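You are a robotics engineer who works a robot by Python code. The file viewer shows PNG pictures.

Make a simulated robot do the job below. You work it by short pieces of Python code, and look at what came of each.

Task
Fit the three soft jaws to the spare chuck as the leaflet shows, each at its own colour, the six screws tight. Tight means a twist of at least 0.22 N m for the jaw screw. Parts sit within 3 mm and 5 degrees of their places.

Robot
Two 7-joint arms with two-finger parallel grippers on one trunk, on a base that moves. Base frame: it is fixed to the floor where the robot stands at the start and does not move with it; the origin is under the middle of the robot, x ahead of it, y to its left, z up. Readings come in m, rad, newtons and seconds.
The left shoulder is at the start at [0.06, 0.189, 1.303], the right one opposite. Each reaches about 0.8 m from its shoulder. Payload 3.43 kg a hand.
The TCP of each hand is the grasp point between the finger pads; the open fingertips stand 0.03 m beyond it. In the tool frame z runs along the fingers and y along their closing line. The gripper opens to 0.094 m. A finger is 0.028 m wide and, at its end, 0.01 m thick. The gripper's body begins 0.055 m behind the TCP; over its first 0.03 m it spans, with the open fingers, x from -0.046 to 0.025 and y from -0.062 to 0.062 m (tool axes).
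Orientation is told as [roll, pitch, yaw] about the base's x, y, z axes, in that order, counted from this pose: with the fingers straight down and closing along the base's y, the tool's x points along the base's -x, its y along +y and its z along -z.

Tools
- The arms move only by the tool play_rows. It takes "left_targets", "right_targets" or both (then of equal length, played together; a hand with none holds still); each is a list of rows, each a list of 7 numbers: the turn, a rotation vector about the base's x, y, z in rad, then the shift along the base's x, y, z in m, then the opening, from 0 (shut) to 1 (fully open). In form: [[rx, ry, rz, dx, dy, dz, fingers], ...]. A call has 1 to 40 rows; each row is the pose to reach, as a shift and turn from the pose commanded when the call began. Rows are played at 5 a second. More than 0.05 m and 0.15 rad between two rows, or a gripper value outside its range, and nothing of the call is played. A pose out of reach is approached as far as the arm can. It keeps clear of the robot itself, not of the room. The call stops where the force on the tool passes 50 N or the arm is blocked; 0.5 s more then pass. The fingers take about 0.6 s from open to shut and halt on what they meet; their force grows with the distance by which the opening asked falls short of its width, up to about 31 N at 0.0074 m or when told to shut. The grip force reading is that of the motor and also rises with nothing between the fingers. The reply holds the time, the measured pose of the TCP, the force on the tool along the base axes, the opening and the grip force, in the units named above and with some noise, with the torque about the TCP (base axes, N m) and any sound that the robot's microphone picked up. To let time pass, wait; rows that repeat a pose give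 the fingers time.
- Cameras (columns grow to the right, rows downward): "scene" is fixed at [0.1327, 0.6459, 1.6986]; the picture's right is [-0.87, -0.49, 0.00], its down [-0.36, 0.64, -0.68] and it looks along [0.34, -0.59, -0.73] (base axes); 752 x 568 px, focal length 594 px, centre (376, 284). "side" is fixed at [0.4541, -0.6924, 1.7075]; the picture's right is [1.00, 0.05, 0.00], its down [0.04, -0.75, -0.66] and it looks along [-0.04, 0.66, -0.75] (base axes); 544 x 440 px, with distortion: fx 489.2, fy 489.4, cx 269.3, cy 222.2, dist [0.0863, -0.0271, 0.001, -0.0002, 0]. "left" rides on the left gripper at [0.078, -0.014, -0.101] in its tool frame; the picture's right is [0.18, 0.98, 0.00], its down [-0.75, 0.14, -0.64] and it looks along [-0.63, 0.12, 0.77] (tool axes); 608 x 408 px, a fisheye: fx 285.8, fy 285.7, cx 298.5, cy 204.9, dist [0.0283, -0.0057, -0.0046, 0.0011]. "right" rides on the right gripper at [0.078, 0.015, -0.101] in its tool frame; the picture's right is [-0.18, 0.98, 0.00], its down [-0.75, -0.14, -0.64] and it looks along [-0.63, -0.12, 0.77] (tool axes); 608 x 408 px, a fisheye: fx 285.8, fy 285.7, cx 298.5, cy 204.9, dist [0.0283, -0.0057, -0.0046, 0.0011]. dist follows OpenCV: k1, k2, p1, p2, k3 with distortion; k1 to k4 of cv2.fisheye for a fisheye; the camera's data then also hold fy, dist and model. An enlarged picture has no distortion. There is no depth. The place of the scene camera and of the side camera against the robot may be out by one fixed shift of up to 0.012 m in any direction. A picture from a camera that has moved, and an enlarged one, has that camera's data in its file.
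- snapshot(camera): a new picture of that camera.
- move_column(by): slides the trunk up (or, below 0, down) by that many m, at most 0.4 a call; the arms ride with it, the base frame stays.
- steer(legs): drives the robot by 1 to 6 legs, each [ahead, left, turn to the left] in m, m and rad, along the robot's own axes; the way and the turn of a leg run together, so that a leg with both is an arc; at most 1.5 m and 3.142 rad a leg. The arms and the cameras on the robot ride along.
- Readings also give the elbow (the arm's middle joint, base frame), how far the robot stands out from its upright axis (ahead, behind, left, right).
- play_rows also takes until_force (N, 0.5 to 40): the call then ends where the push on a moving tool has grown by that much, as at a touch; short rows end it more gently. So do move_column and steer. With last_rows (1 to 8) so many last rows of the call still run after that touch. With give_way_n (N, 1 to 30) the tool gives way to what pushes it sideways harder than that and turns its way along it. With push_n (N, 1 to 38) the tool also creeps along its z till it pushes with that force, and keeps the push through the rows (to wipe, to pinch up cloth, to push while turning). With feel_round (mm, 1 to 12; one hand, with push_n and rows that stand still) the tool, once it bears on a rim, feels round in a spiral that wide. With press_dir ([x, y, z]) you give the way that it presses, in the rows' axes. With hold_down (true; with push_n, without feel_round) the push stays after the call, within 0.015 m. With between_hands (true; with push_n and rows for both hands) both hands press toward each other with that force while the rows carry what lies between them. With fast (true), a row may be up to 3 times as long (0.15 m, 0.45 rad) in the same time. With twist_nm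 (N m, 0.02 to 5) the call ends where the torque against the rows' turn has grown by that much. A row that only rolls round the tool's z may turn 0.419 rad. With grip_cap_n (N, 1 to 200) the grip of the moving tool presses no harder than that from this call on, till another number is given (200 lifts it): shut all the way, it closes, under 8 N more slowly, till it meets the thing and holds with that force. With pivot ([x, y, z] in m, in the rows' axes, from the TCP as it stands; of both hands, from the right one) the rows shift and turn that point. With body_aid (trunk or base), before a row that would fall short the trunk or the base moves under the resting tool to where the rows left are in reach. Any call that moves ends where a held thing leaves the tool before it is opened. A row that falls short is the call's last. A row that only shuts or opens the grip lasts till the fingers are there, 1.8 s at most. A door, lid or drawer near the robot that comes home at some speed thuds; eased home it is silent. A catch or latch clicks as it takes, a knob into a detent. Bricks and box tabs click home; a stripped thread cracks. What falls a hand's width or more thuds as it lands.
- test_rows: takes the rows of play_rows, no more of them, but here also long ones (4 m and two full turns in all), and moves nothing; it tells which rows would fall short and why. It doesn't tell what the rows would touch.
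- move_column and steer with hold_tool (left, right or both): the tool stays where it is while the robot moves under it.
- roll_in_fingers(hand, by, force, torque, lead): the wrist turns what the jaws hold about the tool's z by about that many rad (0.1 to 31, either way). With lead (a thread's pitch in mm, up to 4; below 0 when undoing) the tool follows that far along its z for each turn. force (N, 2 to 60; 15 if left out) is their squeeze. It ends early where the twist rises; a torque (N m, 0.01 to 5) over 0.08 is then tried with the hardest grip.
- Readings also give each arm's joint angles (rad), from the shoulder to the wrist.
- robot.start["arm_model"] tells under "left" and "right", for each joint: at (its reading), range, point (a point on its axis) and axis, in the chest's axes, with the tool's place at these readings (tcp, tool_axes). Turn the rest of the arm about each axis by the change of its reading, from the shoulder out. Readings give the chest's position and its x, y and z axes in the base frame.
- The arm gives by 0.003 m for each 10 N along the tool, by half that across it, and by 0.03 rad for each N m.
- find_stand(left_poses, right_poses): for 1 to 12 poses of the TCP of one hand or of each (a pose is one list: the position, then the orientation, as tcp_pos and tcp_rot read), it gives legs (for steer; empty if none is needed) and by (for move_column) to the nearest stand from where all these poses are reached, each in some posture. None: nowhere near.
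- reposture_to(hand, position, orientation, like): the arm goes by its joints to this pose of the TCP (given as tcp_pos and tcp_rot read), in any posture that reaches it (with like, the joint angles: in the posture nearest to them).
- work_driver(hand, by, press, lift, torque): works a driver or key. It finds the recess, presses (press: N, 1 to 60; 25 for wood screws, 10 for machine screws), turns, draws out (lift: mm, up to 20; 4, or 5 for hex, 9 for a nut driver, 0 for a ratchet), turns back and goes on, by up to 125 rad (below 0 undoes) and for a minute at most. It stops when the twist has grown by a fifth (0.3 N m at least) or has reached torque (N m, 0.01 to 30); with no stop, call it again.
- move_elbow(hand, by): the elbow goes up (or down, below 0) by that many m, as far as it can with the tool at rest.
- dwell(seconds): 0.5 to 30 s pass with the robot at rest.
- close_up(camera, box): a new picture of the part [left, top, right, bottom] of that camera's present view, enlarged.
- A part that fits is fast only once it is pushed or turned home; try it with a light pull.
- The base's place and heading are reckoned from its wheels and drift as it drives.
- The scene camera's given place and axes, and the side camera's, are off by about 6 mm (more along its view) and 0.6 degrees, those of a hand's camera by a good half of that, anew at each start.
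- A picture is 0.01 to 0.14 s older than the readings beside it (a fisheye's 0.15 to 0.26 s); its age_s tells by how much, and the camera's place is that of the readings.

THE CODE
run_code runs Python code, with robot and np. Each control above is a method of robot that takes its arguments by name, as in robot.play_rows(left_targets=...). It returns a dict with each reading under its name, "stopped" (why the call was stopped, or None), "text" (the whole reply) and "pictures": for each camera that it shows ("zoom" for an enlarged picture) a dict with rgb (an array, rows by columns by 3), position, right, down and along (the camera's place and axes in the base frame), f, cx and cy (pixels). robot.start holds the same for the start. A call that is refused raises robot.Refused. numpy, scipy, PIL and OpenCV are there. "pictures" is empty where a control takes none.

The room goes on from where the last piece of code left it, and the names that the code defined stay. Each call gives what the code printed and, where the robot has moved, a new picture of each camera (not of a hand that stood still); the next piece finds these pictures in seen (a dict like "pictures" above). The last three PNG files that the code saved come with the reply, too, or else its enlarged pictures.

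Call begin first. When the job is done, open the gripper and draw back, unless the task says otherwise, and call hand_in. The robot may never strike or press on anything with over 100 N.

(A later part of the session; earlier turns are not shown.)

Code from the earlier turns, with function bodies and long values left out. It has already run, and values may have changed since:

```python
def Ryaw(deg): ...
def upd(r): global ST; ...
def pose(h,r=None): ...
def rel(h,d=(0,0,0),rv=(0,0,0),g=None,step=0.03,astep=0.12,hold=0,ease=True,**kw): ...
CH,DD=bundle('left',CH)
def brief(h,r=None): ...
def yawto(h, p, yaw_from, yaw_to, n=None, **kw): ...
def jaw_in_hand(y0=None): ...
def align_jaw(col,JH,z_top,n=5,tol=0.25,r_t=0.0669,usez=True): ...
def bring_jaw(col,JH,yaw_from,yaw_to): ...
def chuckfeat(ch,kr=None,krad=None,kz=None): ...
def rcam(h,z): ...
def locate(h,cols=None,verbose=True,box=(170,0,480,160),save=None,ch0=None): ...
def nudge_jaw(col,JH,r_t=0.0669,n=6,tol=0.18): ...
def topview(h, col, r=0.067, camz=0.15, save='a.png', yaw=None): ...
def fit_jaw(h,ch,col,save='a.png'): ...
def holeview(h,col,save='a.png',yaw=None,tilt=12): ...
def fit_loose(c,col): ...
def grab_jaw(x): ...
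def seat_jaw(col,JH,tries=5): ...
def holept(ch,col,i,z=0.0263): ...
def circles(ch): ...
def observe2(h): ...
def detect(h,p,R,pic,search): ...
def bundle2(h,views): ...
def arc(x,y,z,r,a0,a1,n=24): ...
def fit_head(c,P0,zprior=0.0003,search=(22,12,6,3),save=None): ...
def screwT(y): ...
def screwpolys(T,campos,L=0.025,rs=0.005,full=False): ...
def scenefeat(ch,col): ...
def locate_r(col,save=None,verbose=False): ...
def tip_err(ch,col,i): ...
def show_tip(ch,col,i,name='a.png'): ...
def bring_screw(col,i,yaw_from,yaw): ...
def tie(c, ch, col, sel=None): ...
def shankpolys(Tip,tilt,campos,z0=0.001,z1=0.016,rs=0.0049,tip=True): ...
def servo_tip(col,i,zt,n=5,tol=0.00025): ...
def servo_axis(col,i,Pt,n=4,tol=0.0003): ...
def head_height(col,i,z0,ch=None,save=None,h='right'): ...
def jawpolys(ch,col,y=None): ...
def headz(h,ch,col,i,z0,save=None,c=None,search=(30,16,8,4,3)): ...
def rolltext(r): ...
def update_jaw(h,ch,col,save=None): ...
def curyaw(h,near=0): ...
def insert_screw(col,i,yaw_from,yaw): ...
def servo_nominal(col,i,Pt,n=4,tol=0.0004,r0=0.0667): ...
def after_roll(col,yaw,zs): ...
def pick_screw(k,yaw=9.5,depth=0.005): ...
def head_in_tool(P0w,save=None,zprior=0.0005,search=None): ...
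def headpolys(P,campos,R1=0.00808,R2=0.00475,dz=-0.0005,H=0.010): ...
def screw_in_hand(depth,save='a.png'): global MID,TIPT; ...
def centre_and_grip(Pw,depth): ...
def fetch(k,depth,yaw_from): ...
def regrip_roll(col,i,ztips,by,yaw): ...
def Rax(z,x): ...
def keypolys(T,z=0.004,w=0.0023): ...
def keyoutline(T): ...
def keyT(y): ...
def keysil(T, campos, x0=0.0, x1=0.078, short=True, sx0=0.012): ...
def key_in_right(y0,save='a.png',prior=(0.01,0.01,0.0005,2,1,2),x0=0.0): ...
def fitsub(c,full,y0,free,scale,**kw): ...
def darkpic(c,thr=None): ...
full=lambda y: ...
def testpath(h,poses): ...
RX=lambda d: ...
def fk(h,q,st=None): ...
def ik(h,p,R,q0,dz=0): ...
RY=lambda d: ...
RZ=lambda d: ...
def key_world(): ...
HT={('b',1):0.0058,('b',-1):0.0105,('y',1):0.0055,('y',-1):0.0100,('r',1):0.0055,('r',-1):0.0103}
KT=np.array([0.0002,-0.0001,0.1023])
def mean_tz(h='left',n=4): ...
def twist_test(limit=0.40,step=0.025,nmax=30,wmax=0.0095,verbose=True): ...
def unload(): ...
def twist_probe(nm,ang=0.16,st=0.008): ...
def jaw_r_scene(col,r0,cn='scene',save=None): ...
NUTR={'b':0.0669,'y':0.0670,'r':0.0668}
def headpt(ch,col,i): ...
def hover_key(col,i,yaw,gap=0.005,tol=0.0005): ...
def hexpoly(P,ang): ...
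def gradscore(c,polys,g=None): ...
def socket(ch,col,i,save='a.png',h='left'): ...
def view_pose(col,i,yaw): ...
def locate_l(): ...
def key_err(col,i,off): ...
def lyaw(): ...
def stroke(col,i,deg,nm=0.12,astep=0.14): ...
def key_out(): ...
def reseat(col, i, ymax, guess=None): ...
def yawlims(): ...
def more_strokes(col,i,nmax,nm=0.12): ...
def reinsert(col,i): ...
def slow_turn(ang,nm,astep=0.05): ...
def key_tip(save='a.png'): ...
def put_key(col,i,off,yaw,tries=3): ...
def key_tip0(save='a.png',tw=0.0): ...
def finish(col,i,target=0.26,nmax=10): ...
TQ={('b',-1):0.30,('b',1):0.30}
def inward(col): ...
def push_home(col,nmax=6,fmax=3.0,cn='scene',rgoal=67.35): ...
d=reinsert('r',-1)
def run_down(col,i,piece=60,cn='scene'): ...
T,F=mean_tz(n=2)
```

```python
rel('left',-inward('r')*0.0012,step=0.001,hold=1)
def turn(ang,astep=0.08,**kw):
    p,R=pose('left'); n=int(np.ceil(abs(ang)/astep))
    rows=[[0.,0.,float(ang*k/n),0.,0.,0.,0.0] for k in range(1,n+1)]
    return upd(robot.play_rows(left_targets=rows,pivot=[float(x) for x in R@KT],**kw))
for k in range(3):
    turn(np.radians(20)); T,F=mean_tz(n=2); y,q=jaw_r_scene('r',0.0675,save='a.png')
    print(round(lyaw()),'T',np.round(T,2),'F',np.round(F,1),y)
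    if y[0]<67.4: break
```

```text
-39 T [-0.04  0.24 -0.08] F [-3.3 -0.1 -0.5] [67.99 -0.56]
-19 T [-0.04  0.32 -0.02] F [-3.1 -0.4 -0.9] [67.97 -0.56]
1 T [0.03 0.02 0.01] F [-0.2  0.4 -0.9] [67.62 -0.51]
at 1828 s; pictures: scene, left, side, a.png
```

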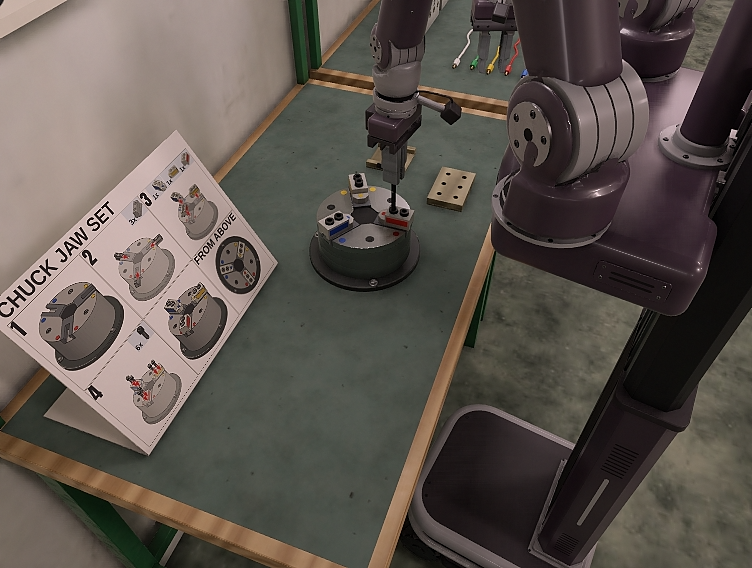

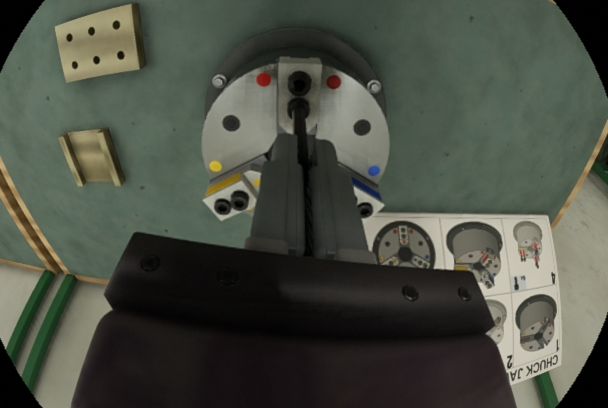

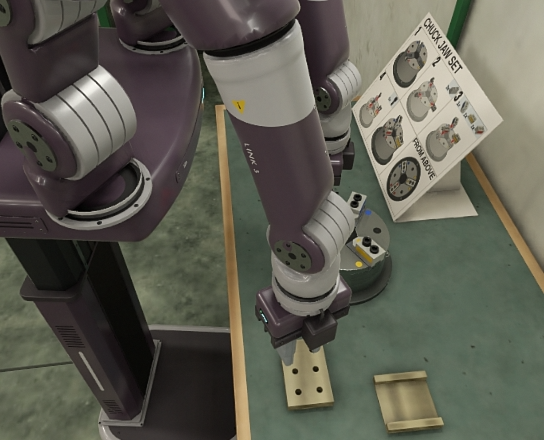

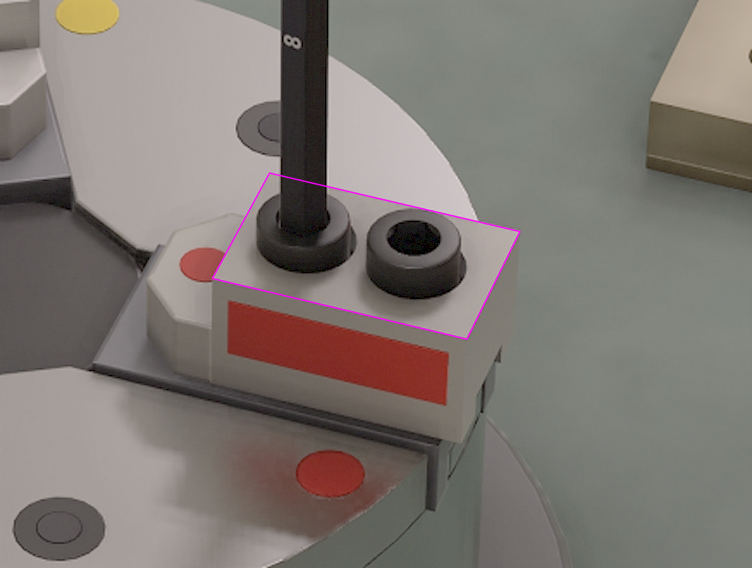

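```python
y=push_home('r',nmax=2,fmax=1.5,rgoal=67.3)
for k in range(10):
    r,tz,deg=slow_turn(0.3,0.3); y,q=jaw_r_scene('r',0.0675,save='a.png'); print('    yaw',round(lyaw()),y)
    if tz>0.26 or y[0]>68.2: break
```

```text
push 0 r [67.6  -0.53] 202 Fu -2.2 [-2.1 -1.  -0.6] w 0.0076
  turn 17 deg (limit 0.30) Tend 0.05 Trest [-0.1   0.13  0.05] F [-1.1 -0.9  1.8] w 0.0076 stop=False []
    yaw -16 [67.41 -0.63]
  turn 17 deg (limit 0.30) Tend 0.04 Trest [-0.04  0.16  0.04] F [-2.  -0.3 -0.7] w 0.0076 stop=False []
    yaw -33 [67.41 -0.64]
  turn 17 deg (limit 0.30) Tend 0.09 Trest [-0.2   0.12  0.07] F [-1.5 -2.7 -1.1] w 0.0076 stop=False []
    yaw -50 [67.38 -0.67]
  turn 17 deg (limit 0.30) Tend 0.13 Trest [-0.25  0.18  0.15] F [-3.1 -3.3 -1. ] w 0.0076 stop=False []
    yaw -67 [67.34 -0.69]
  turn 17 deg (limit 0.30) Tend 0.21 Trest [-0.21  0.24  0.15] F [-3.1 -1.3  1.6] w 0.0076 stop=False []
    yaw -85 [67.33 -0.72]
  turn 17 deg (limit 0.30) Tend 0.21 Trest [-0.15  0.26  0.19] F [-3.6 -1.1  1.8] w 0.0076 stop=False []
    yaw -102 [67.33 -0.77]
  turn 17 deg (limit 0.30) Tend 0.25 Trest [-0.15  0.34  0.22] F [-4.8 -2.3 -0.6] w 0.0076 stop=False []
    yaw -119 [67.33 -0.82]
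  turn 17 deg (limit 0.30) Tend 0.30 Trest [0.08 0.27 0.28] F [-3.9 -0.2 -0.6] w 0.0076 stop=False []
    yaw -136 [67.32 -0.87]
at 1866 s; pictures: scene, left, side, a.png
```

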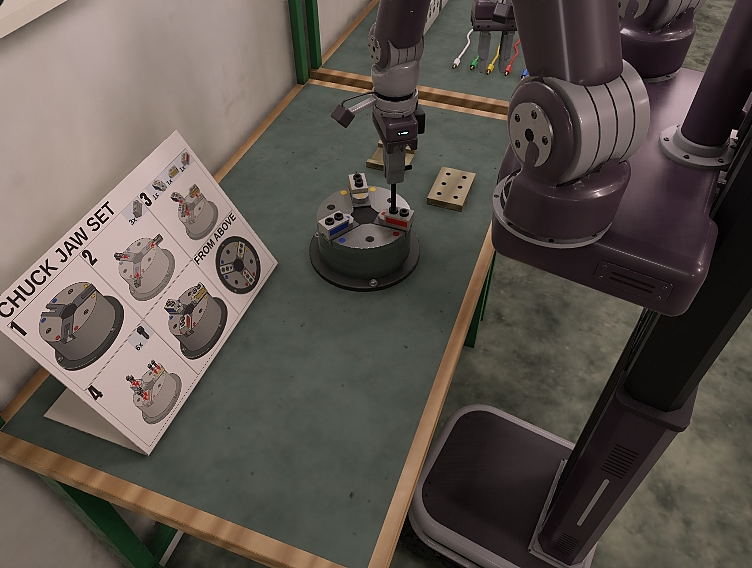

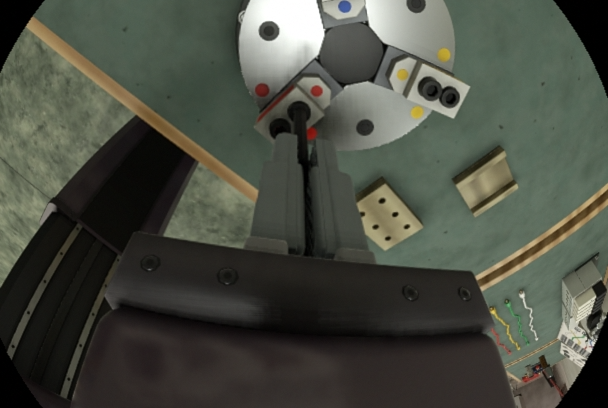

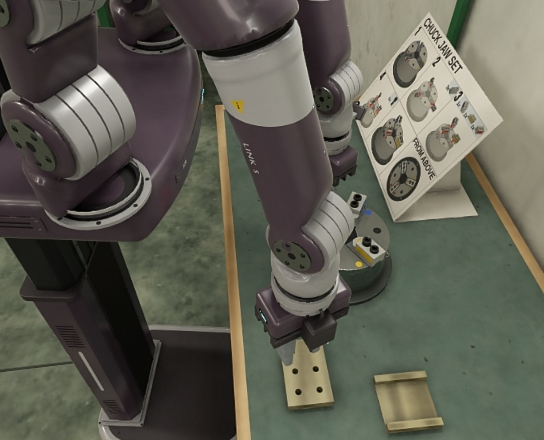

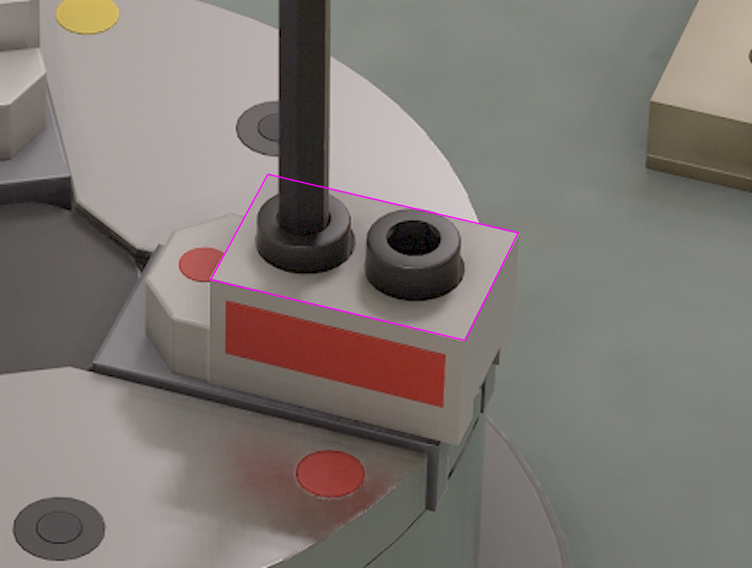

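```python
rel('left',-inward('r')*0.0015,step=0.001,hold=1); print(mean_tz(n=3))
r,tz,deg=slow_turn(0.2,0.3); print(mean_tz(n=4)); TQ[('r',-1)]=tz
print(key_out()); rel('left',[0,0,0.004],step=0.004)
print(jaw_r_scene('r',0.0675,save='a.png'))
HT[('r',1)]=0.0055
lo,hi=yawlims(); print(lo,hi)
d,yaw=reseat('r',1,hi-3); print(d,yaw); brief('left')
```

```text
(array([0.2033, 0.1367, 0.2533]), array([-2.55  ,  1.0967, -0.2467]))
  turn 11 deg (limit 0.30) Tend 0.32 Trest [0.2  0.13 0.33] F [-2.3 -0.7 -0.8] w 0.0077 stop=False []
(array([0.2025, 0.1475, 0.28  ]), array([-2.3375, -0.5025, -1.0725]))
True
(array([67.34, -0.82]), (216, 218, 0.68))
-199.88777744050924 133.11222255949076
  socket r 1 off [-0.2  -0.07] hex 31.7 score 34.9
  down [-0.03 -0.39 -4.56] [1.02, 0.77, 0.29] False
[-0.     -0.0004 -0.0046] 91.68401222674021
left t=1900.0 p=[ 0.486  -0.087   1.1009] rpy=[-0.1  0.  90.7] F=[1.02, 0.77, 0.29] T=[0.09, -0.14, -0.02] w=0.0076 g=30.6
at 1900 s; pictures: scene, left, side, a.png, b.png
```

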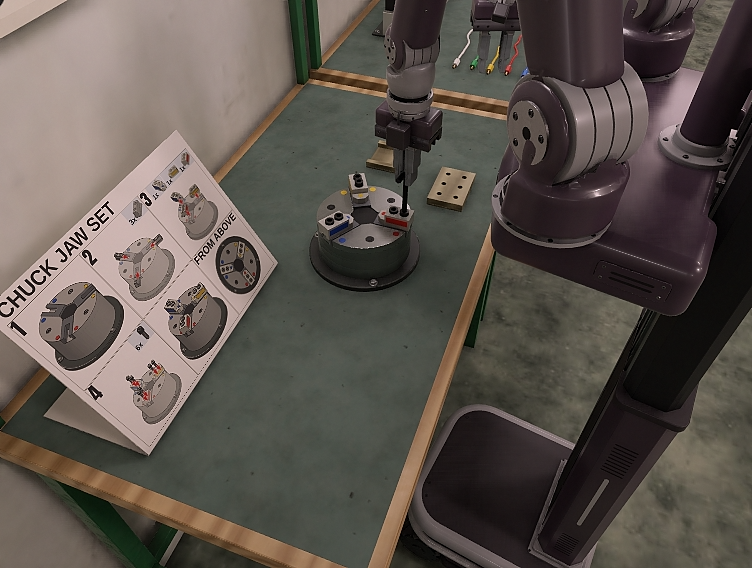

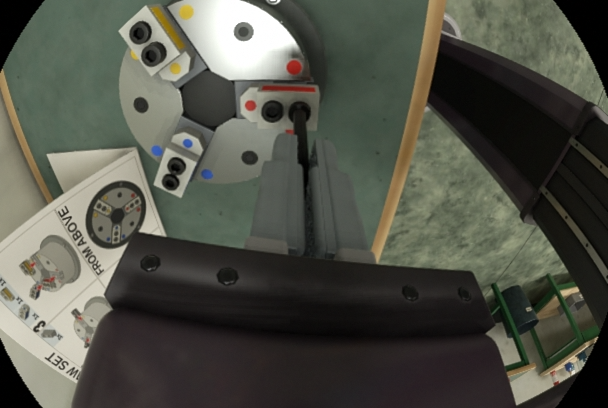

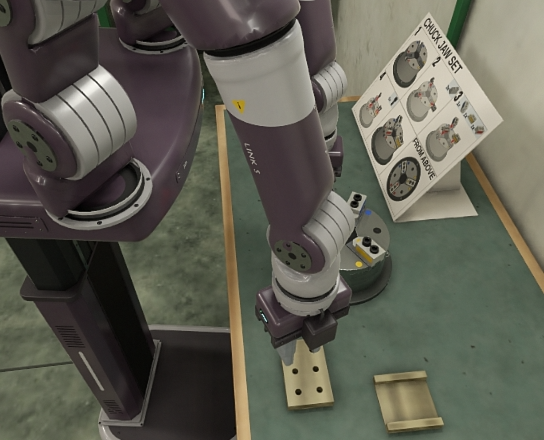

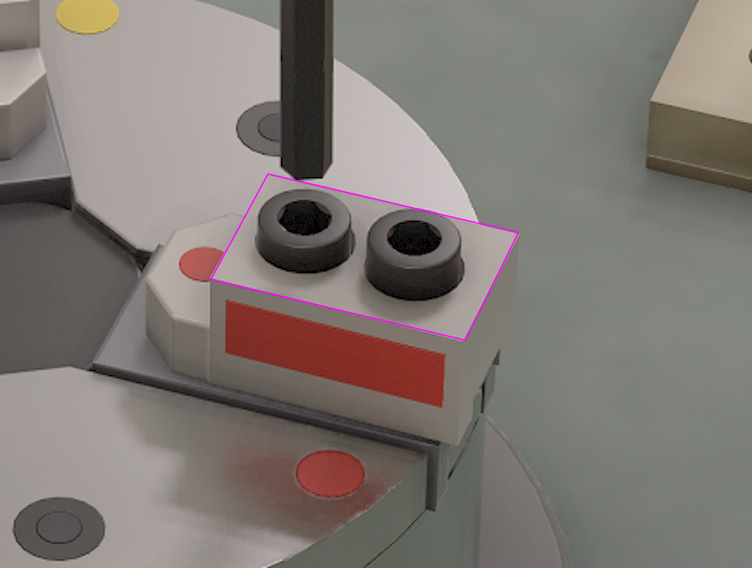

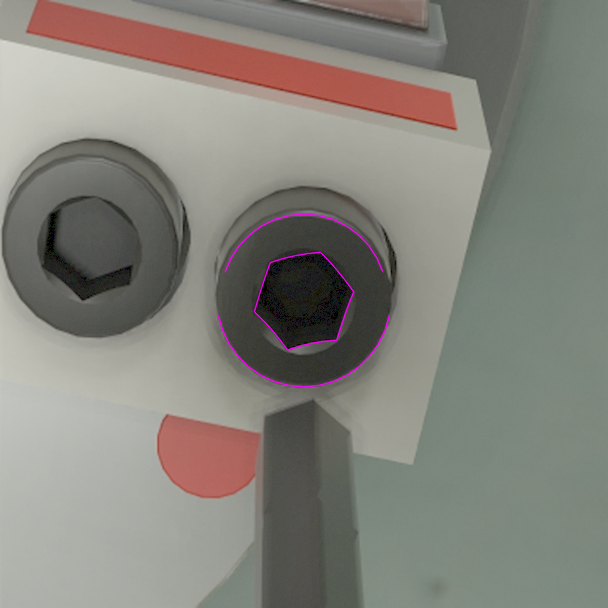

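```python
HS=0.0041
def stroke(col,i,deg,nm=0.12,astep=0.14):
    p,R=pose('left'); y0=lyaw(); ang=np.radians(deg); dz=min(ang/6.283*0.0015,max(0,HT[(col,i)]-HS))
    n=int(np.ceil(ang/astep)); assert n<=40
    rows=[[0,0,-ang*k/n,0,0,-min(dz,ang*k/n/6.283*0.0015),0.0] for k in range(1,n+1)]
    r=upd(robot.play_rows(left_targets=[[float(x) for x in q] for q in rows],pivot=[float(x) for x in R@KT],twist_nm=nm))
    done=y0-lyaw(); HT[(col,i)]=max(HS,HT[(col,i)]-done/360*0.0015)
    print(' stroke %.0f deg'%done,'HT %.1f'%(HT[(col,i)]*1000),'F',r['left_wrist_force'],'T',r['left_wrist_torque'],'w',r['left_gripper_width'],r['stopped'])
    return r,done
HT[('r',-1)]=HS
rel('left',[0.0005,0.0003,-0.0008],step=0.001,hold=1,until_force=4)
print(run_down('r',1,piece=95))
```

```text
stroke 95 deg HT 5.1 F [-0.3, 1.6, 2.2] T [0.04, 0.04, 0.02] w 0.0076 None
   T [ 0.06  0.08 -0.  ] F [-0.8  0.3  2.5] [67.33 -0.81] 186 -4
 stroke 95 deg HT 4.7 F [0.7, 0.6, 2.4] T [0.06, 0.0, -0.01] w 0.0076 None
   T [ 0.08 -0.04  0.  ] F [0.4 0.9 3.1] [67.29 -0.79] 180 -99
 stroke 95 deg HT 4.3 F [0.2, 0.9, -0.8] T [0.09, 0.08, 0.03] w 0.0076 None
   T [0.15 0.06 0.01] F [-0.7  1.5 -0.6] [67.3  -0.79] 179 -194
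False
at 1921 s; pictures: scene, left, side, a.png
```

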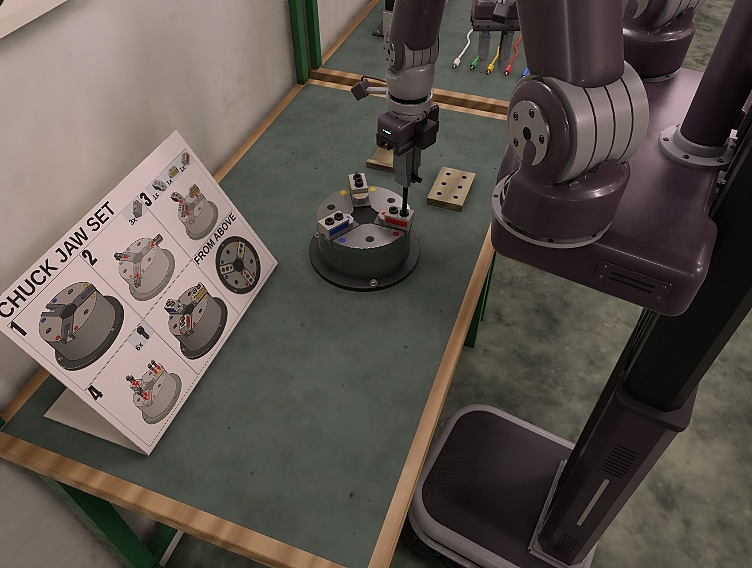

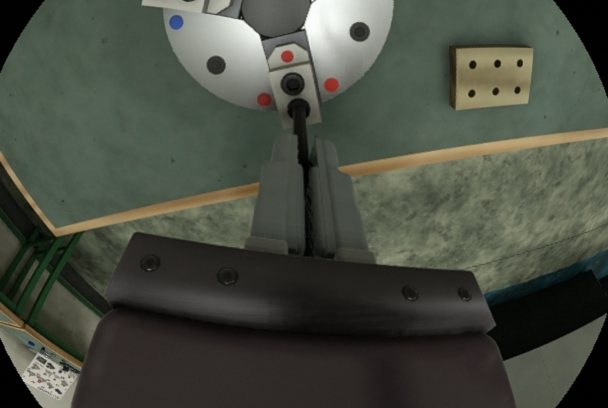

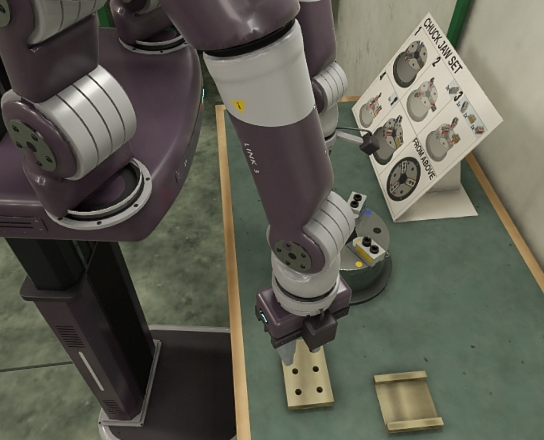

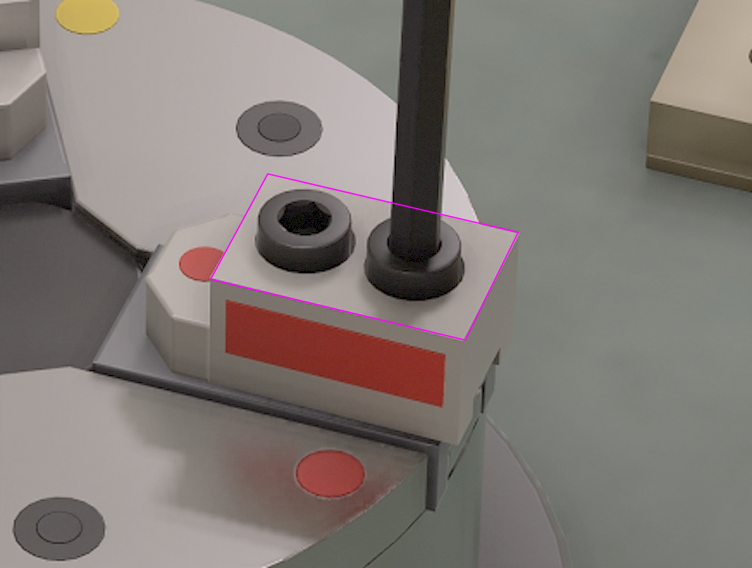

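```python
def tighten(col,i,target=0.27,nmax=10,cn='scene'):
    for k in range(nmax):
        lo,hi=yawlims()
        if lyaw()-lo<18: print('  out of wrist travel'); return False
        r,tz,deg=slow_turn(0.3 if k==0 or tz<0.22 else 0.2,0.3); y,q=jaw_r_scene(col,0.0675,cn,save='a.png'); print('    yaw',round(lyaw()),y)
        if tz>target:
            T,F=mean_tz(n=4); print('    rest',np.round(T,3)); TQ[(col,i)]=(tz+T[2])/2
            if T[2]>0.255: return True
        if y[0]>68.4: return None
    return False
d=reinsert('r',1); print(d)
if d is not None:
    if run_down('r',1,piece=40): print(tighten('r',1))
```

```text
socket r 1 off [-0.13 -0.2 ] hex 48.6 score 31.2
  expected 109.0 found 108.6
  down [ 0.19 -0.67  0.86] [0.39, 0.15, -0.6] True
  down [-0.13  0.04  1.02] [0.32, -0.23, 0.04] True
["left joints allow a turn about the tool's z of: [5.411, -0.524]", 'the left tool went since the first touch: [-0.0007, 0.0029, -0.0059]', 'stopped in row 3 (left hand): it sank and bears again, or is held from two sides; the commanded pose is now the measured one']
  felt [-0.83  2.44 -5.17] [-1.21, 0.08, -0.57]
[-0.0008  0.0024 -0.0052]
 stroke 40 deg HT 4.1 F [0.7, 1.4, 2.5] T [0.17, -0.11, -0.01] w 0.0076 None
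   T [ 0.1  -0.04  0.  ] F [0.7 0.9 2.1] [67.28 -0.74] 179 68
 stroke 40 deg HT 4.1 F [-0.3, -1.4, 2.4] T [-0.09, -0.14, 0.04] w 0.0076 None
   T [-0.14 -0.1   0.05] F [ 0.8 -1.4  2.7] [67.32 -0.78] 184 28
 stroke 39 deg HT 4.1 F [-0.5, -1.6, -0.2] T [-0.17, -0.01, 0.03] w 0.0076 stopped in row 7 (left hand): the torque grew by the amount asked; the commanded pose is now the measured one
   T [-0.12 -0.    0.04] F [ 0.1 -1.3 -0.7] [67.3 -0.8] 174 -11
  turn 17 deg (limit 0.30) Tend 0.19 Trest [-0.18  0.09  0.13] F [-1.3 -1.4 -0.6] w 0.0076 stop=False []
    yaw -28 [67.26 -0.78]
  turn 17 deg (limit 0.30) Tend 0.29 Trest [-0.15  0.21  0.28] F [-1.4  0.  -0.6] w 0.0076 stop=False []
    yaw -45 [67.22 -0.83]
    rest [-0.07   0.258  0.29 ]
True
at 1990 s; pictures: scene, left, side, b.png, a.png
```

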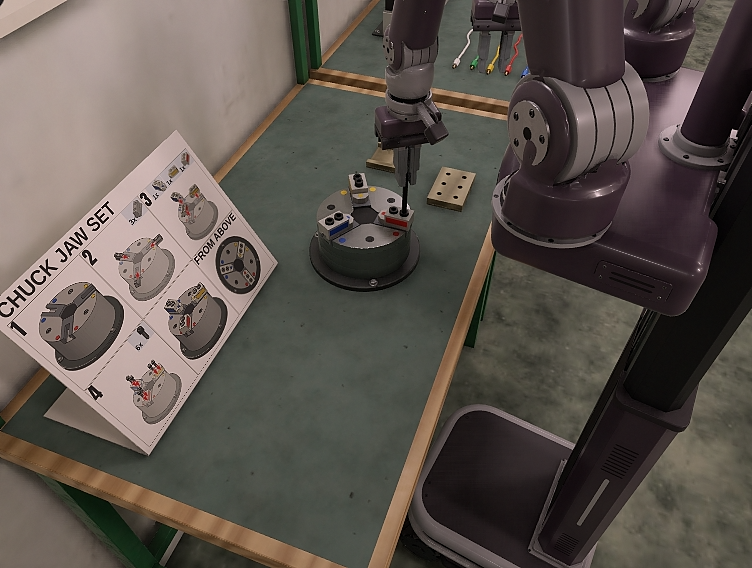

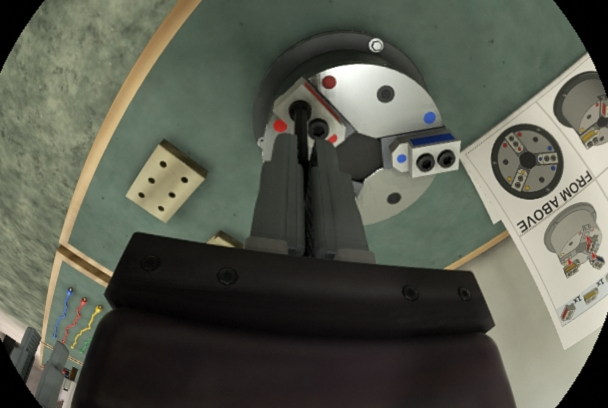

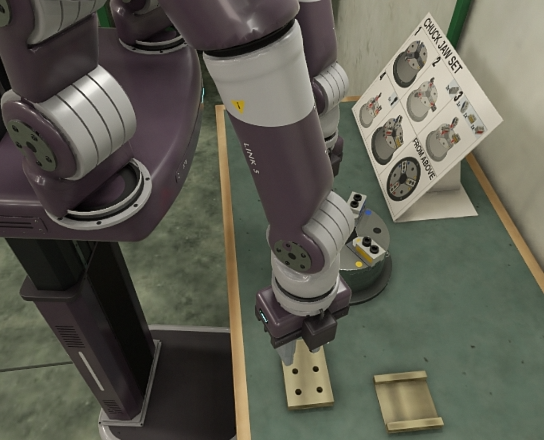

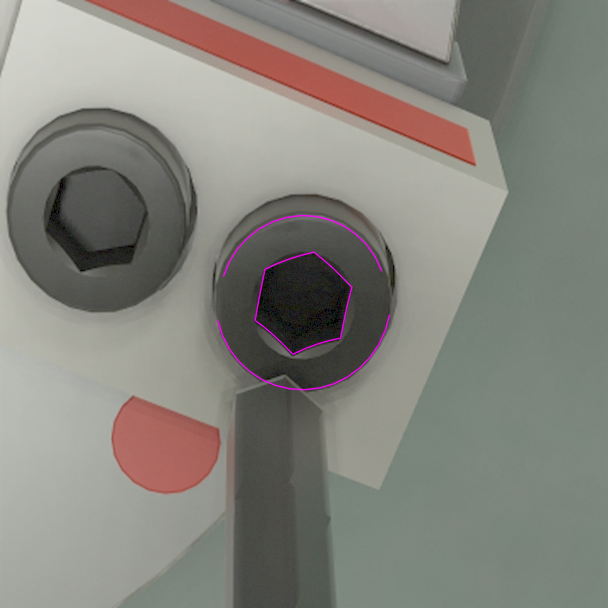

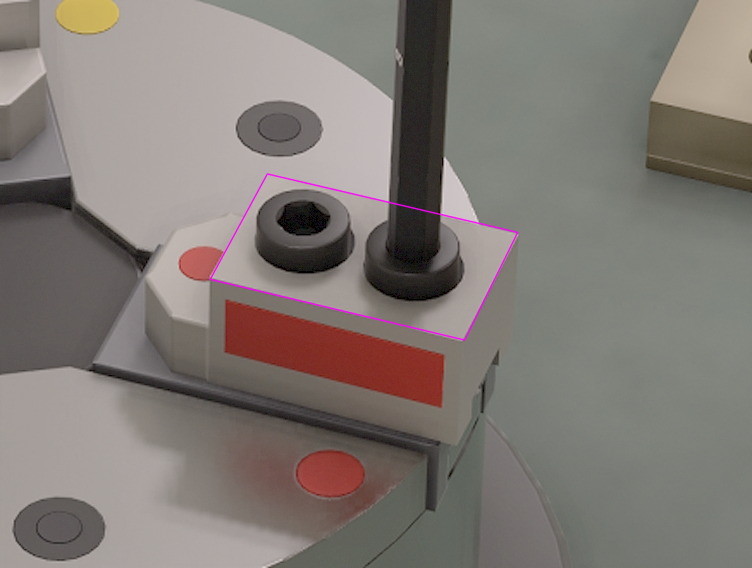

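```python
print(key_out()); rel('left',[0,0,0.018],step=0.006)
P=headpt(CH,'y',-1); R=Ryaw(-50.4)
yawto('left',np.r_[(P-R@KT-0.008*R[:,0])[:2],1.130],lyaw(),-50.4,hold=2); brief('left'); print(yawlims())
ch=locate_l(); print(ch); update_jaw('left',ch,'y','a.png'); print(socket(ch,'y',-1,'b.png'))
print(jaw_r_scene('y',0.067,'side',save='c.png'), jaw_r_scene('y',0.067,'scene'), jaw_r_scene('r',0.067,'scene'), jaw_r_scene('b',0.067,'scene'))
```

```text
True
left t=1999.8 p=[ 0.6024 -0.1197  1.1299] rpy=[ -0.2   0.  -50.1] F=[0.59, 0.16, -0.4] T=[0.01, -0.02, 0.01] w=0.0075 g=31.4
(np.float64(-197.4813547009598), np.float64(135.5186452990402))
[ 0.5621 -0.0709  0.971  69.5637]
  jaw y [67.18 -0.08 -0.05] (162, 175, 0.24)
  socket y -1 off [-0.28  0.14] hex 27.1 score 31.2
(array([-0.0003,  0.0001,  0.    ]), np.float64(27.062633832634397))
(array([67.34, -0.72]), (207, 218, 0.25)) (array([64.69,  1.43]), (215, 218, 0.25)) (array([67.23, -0.77]), (216, 218, 0.74)) (array([67.19, -0.49]), (212, 218, 0.49))
at 2004 s; pictures: scene, left, side, a.png, b.png, c.png
```

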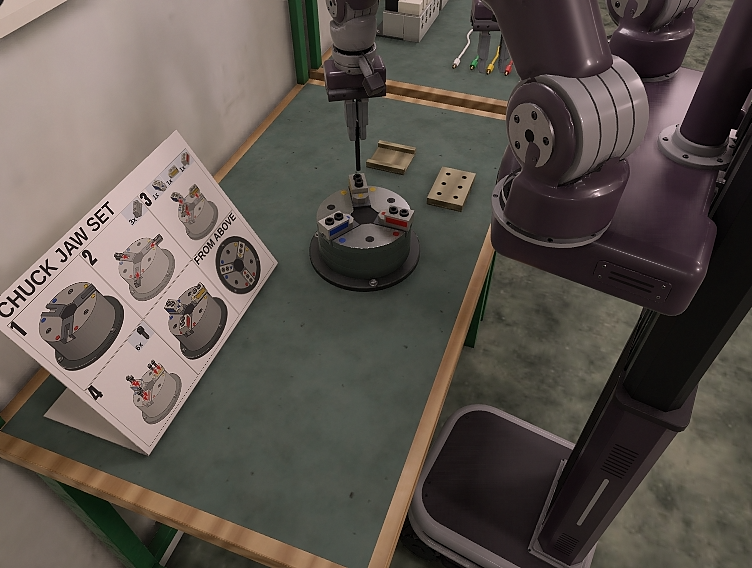

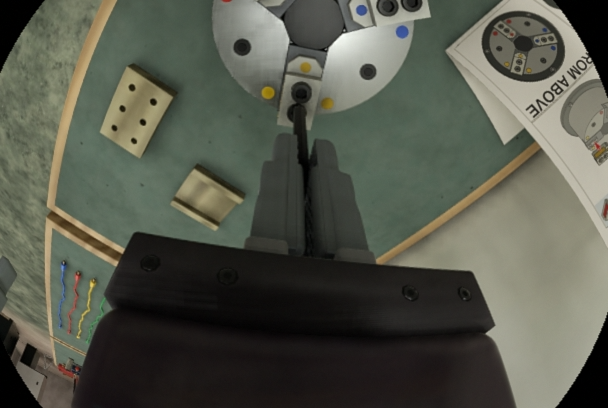

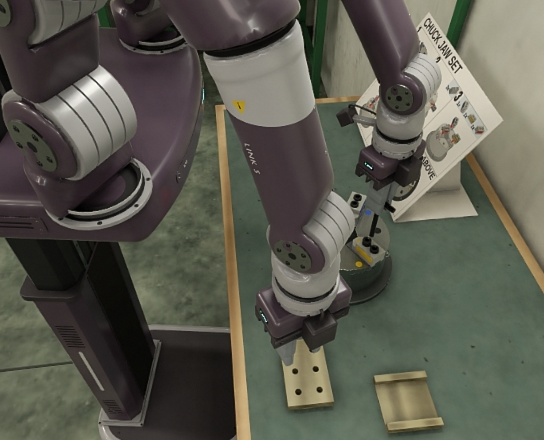

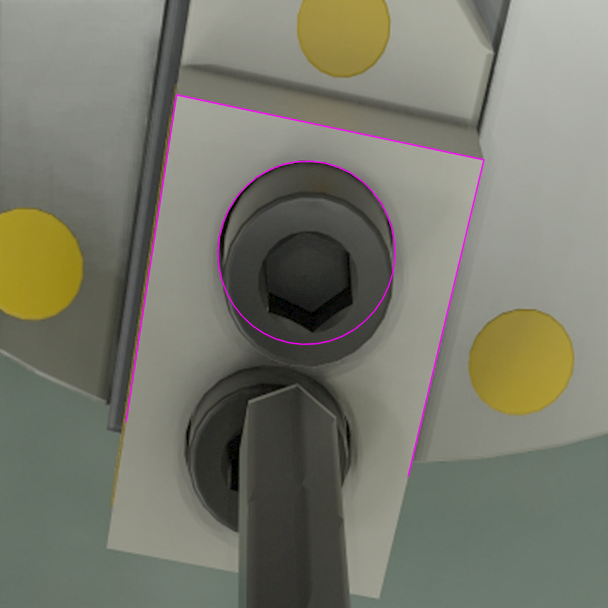

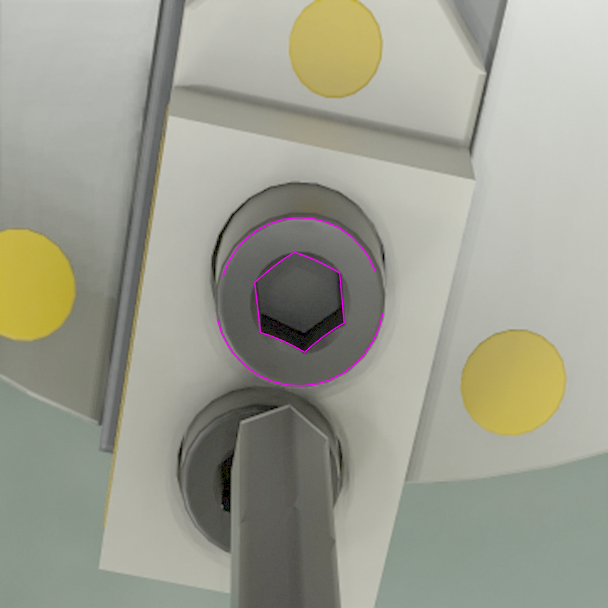

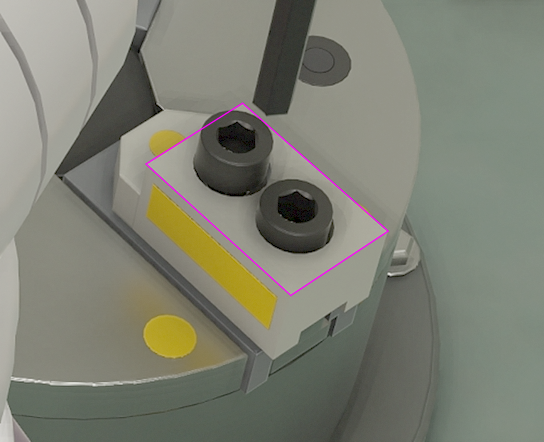

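```python
lo,hi=yawlims(); d,yaw=reseat('y',-1,hi,87.1); print(d,yaw); brief('left')
if d is not None:
    lo,hi=yawlims(); r,done=stroke('y',-1,min(315,lyaw()-lo),0.12)
    print(jaw_r_scene('y',0.0675,'side',save='c.png'))
```

```text
socket y -1 off [0.   0.03] hex 26.9 score 35.6
  expected 87.1 found 86.9
  down [-0.46  0.46 -5.43] [0.54, -0.56, -0.41] True
[-0.0005  0.0005 -0.0054] 86.8505383887886
left t=2021.3 p=[ 0.5974 -0.1163  1.1046] rpy=[-0.2  0.1 85.8] F=[0.54, -0.56, -0.41] T=[-0.03, -0.09, -0.03] w=0.0075 g=31.1
 stroke 283 deg HT 8.3 F [1.5, 0.4, -0.3] T [0.02, -0.13, -0.02] w 0.0075 None
(array([67.1 , -1.56]), (186, 218, 0.25))
at 2030 s; pictures: scene, left, side, b.png, c.png
```

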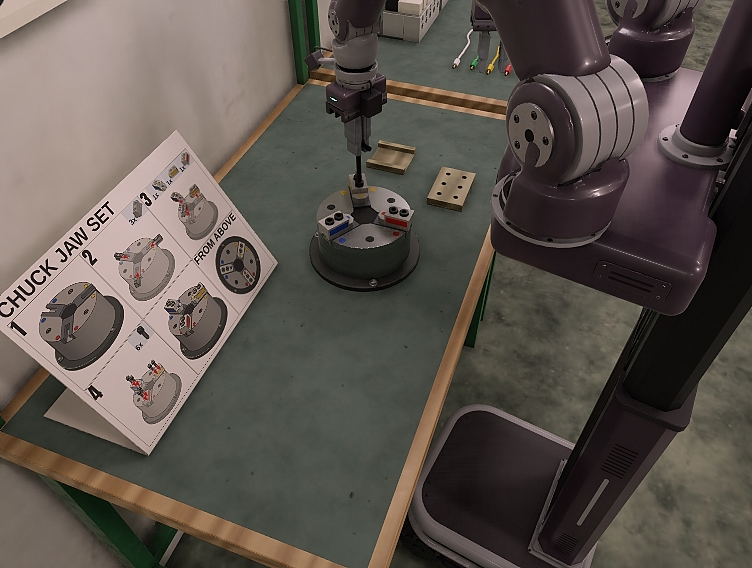

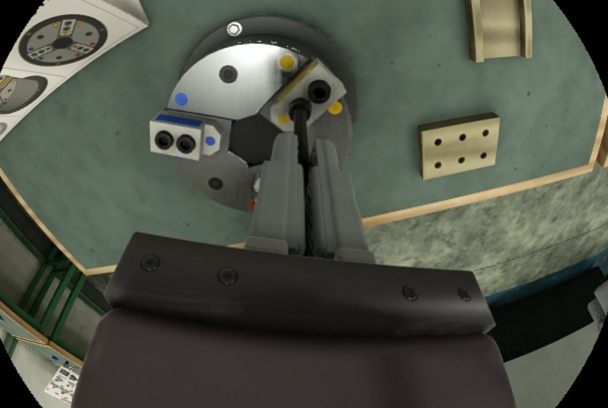

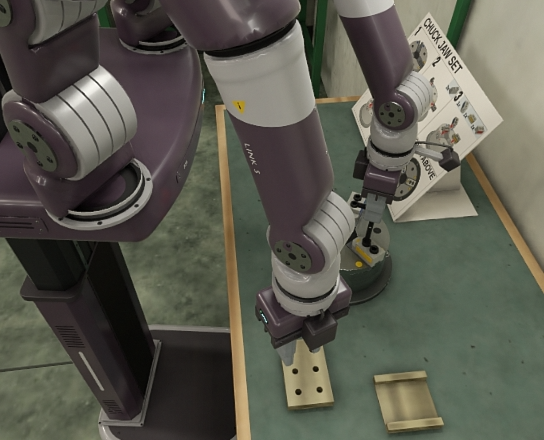

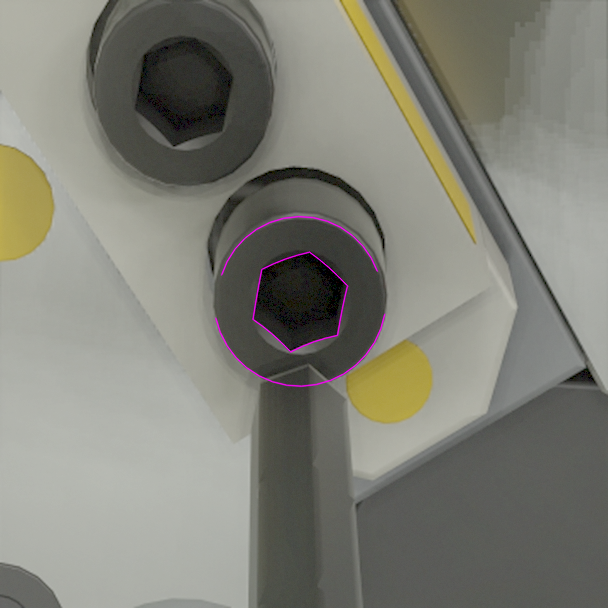

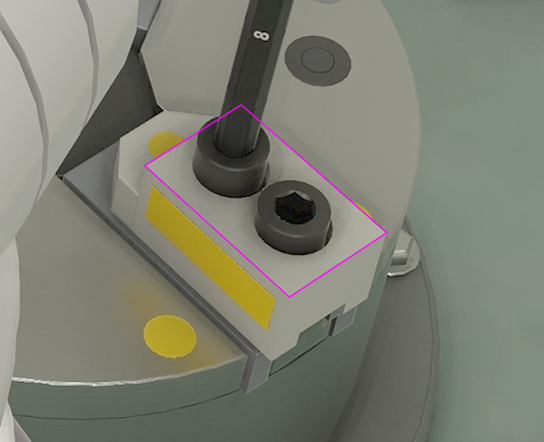

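```python
for k in range(2):
    res=more_strokes('y',-1,1); y,q=jaw_r_scene('y',0.0675,'side',save='c.png'); print(res,y,q)
    if res is not None or y[0]>68.5: break
```

```text
socket y -1 off [-0.17  0.08] hex 45.9 score 37.6
  expected 105.8 found 105.9
  down [-0.29 -0.32  0.95] [0.07, 0.21, 0.3] True
["left joints allow a turn about the tool's z of: [5.236, -0.524]", 'the left tool went since the first touch: [0.0006, 0.0009, -0.0059]', 'stopped in row 3 (left hand): it sank and bears again, or is held from two sides; the commanded pose is now the measured one']
  felt [ 0.01  0.55 -5.46] [-0.13, 0.19, -0.51]
 stroke 302 deg HT 7.1 F [1.5, -0.4, -0.4] T [-0.06, -0.15, 0.04] w 0.0075 None
None [67.13 -0.9 ] (193, 218, 0.25)
  socket y -1 off [0.17 0.22] hex 46.4 score 37.2
  expected 105.5 found 106.4
  down [-0.09 -0.27  0.74] [-0.1, 0.4, -0.24] True
["left joints allow a turn about the tool's z of: [5.236, -0.524]", 'the left tool went since the first touch: [-0.0007, 0.0022, -0.0059]', 'stopped in row 3 (left hand): it sank and bears again, or is held from two sides; the commanded pose is now the measured one']
  felt [ 0.02  0.91 -5.35] [-0.43, -0.79, 0.61]
 stroke 303 deg HT 5.8 F [0.2, 0.4, -0.6] T [-0.04, -0.05, 0.01] w 0.0075 None
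None [67.12 -0.71] (193, 218, 0.26)
at 2112 s; pictures: scene, side, b.png, c.png
```

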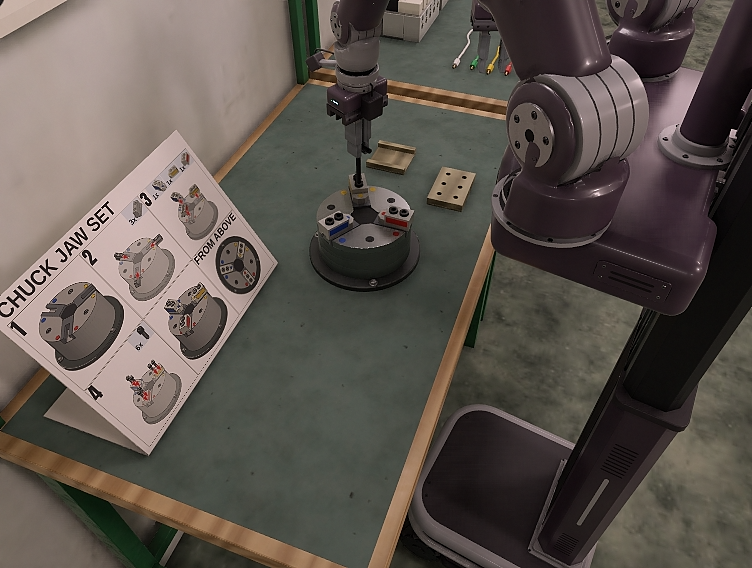

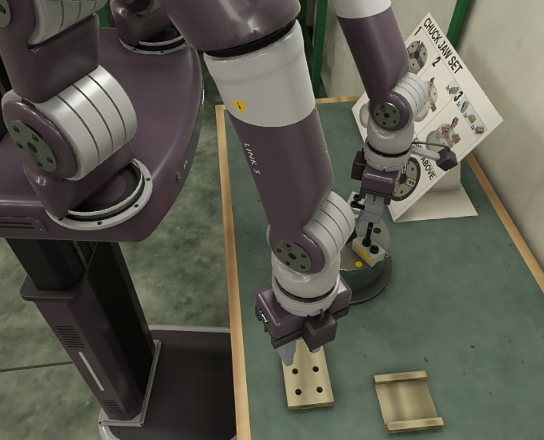

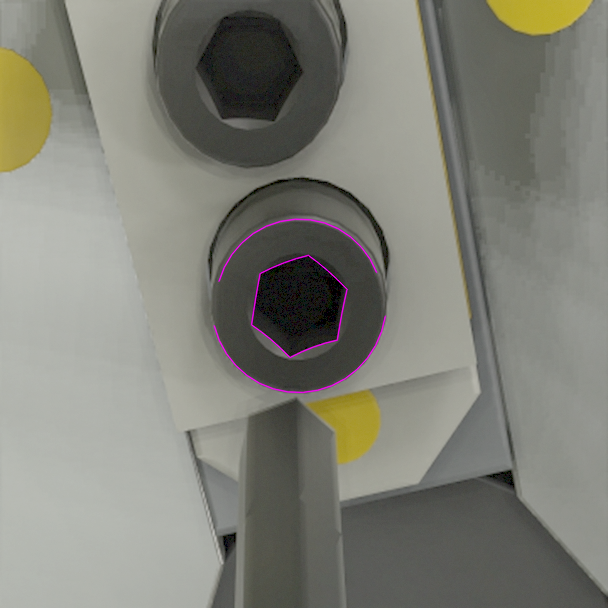

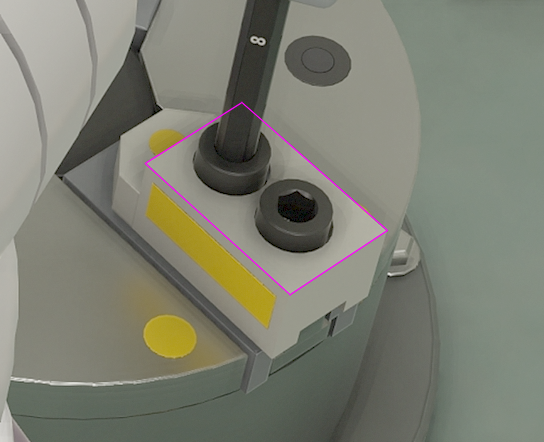

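```python
res=more_strokes('y',-1,1); y,q=jaw_r_scene('y',0.0675,'side',save='c.png'); print(res,y,q,mean_tz(n=2))
if res is None:
    d=reinsert('y',-1); print(d,jaw_r_scene('y',0.0675,'side',save='c.png')); brief('left')
```

```text
socket y -1 off [ 0.53 -0.41] hex 47.6 score 36.9
  expected 105.8 found 107.6
  down [ 0.19 -0.18 -5.43] [-0.56, 1.03, 1.0] False
 stroke 305 deg HT 4.5 F [1.1, -0.8, -1.0] T [0.02, -0.11, 0.0] w 0.0075 None
None [68.13 -1.36] (203, 218, 0.27) (array([ 0.   , -0.085, -0.015]), array([ 0.63 , -0.025, -0.28 ]))
  socket y -1 off [ 0.78 -1.32] hex 48.6 score 36.5
  expected 105.5 found 108.6
  down [-0.22  0.1   0.58] [0.04, -0.3, -0.02] True
["left joints allow a turn about the tool's z of: [5.411, -0.524]", 'the left tool went since the first touch: [-0.0001, 0.0, -0.0059]', 'stopped in row 3 (left hand): it sank and bears again, or is held from two sides; the commanded pose is now the measured one']
  felt [-0.01  1.22 -5.52] [0.3, -0.08, 0.06]
[-0.      0.0012 -0.0055] (array([68.17, -1.09]), (205, 218, 0.26))
left t=2179.9 p=[ 0.5996 -0.1185  1.0998] rpy=[ -0.4  -0.4 107.7] F=[0.3, -0.08, 0.06] T=[-0.07, 0.02, -0.04] w=0.0075 g=31.1
at 2181 s; pictures: scene, left, side, b.png, c.png
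```

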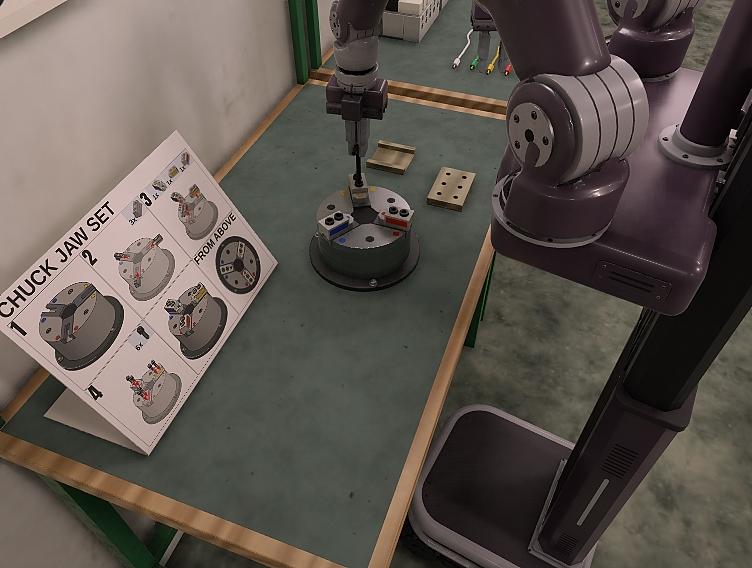

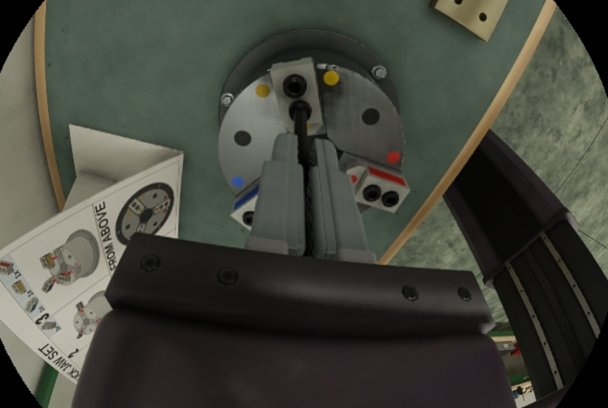

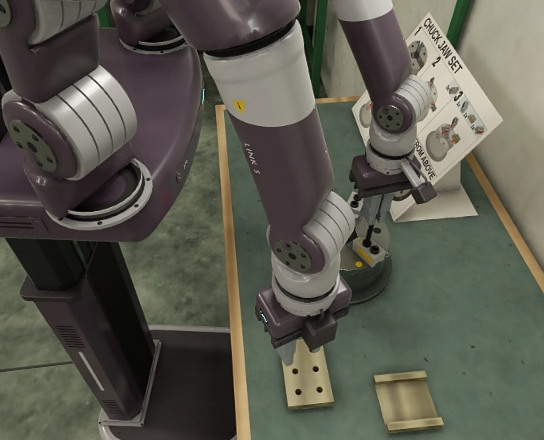

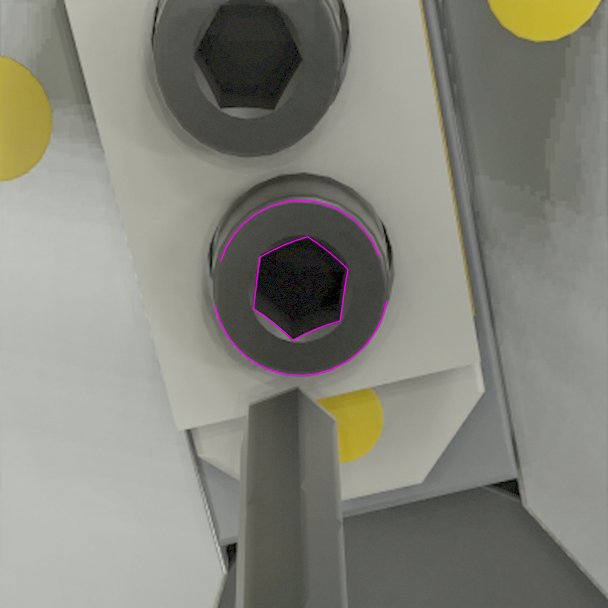

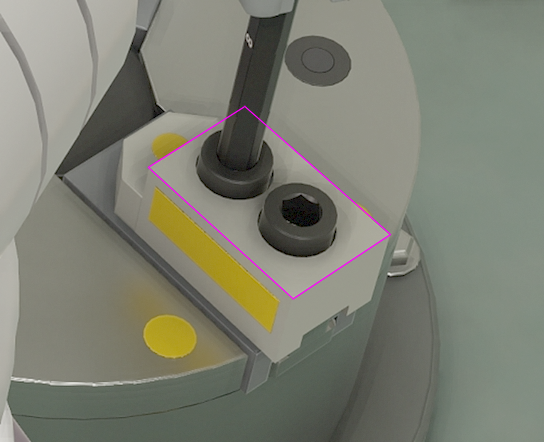

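```python
r,done=stroke('y',-1,45,0.12,astep=0.1); print(mean_tz(n=2), jaw_r_scene('y',0.0675,'side'))
y=push_home('y',nmax=5,fmax=2.6,cn='side',rgoal=67.35); jaw_r_scene('y',0.0675,'side',save='c.png')
```

```text
stroke 45 deg HT 4.3 F [1.1, 1.3, 2.8] T [0.01, -0.11, 0.02] w 0.0075 None
(array([-0.01 , -0.12 ,  0.045]), array([ 1.2  , -0.195,  2.16 ])) (array([67.94, -1.16]), (201, 218, 0.48))
  push 0 r [67.26 -1.44] 198 Fu -0.3 [0.7 0.2 0.2] w 0.0075
at 2189 s; pictures: scene, left, side, c.png
```

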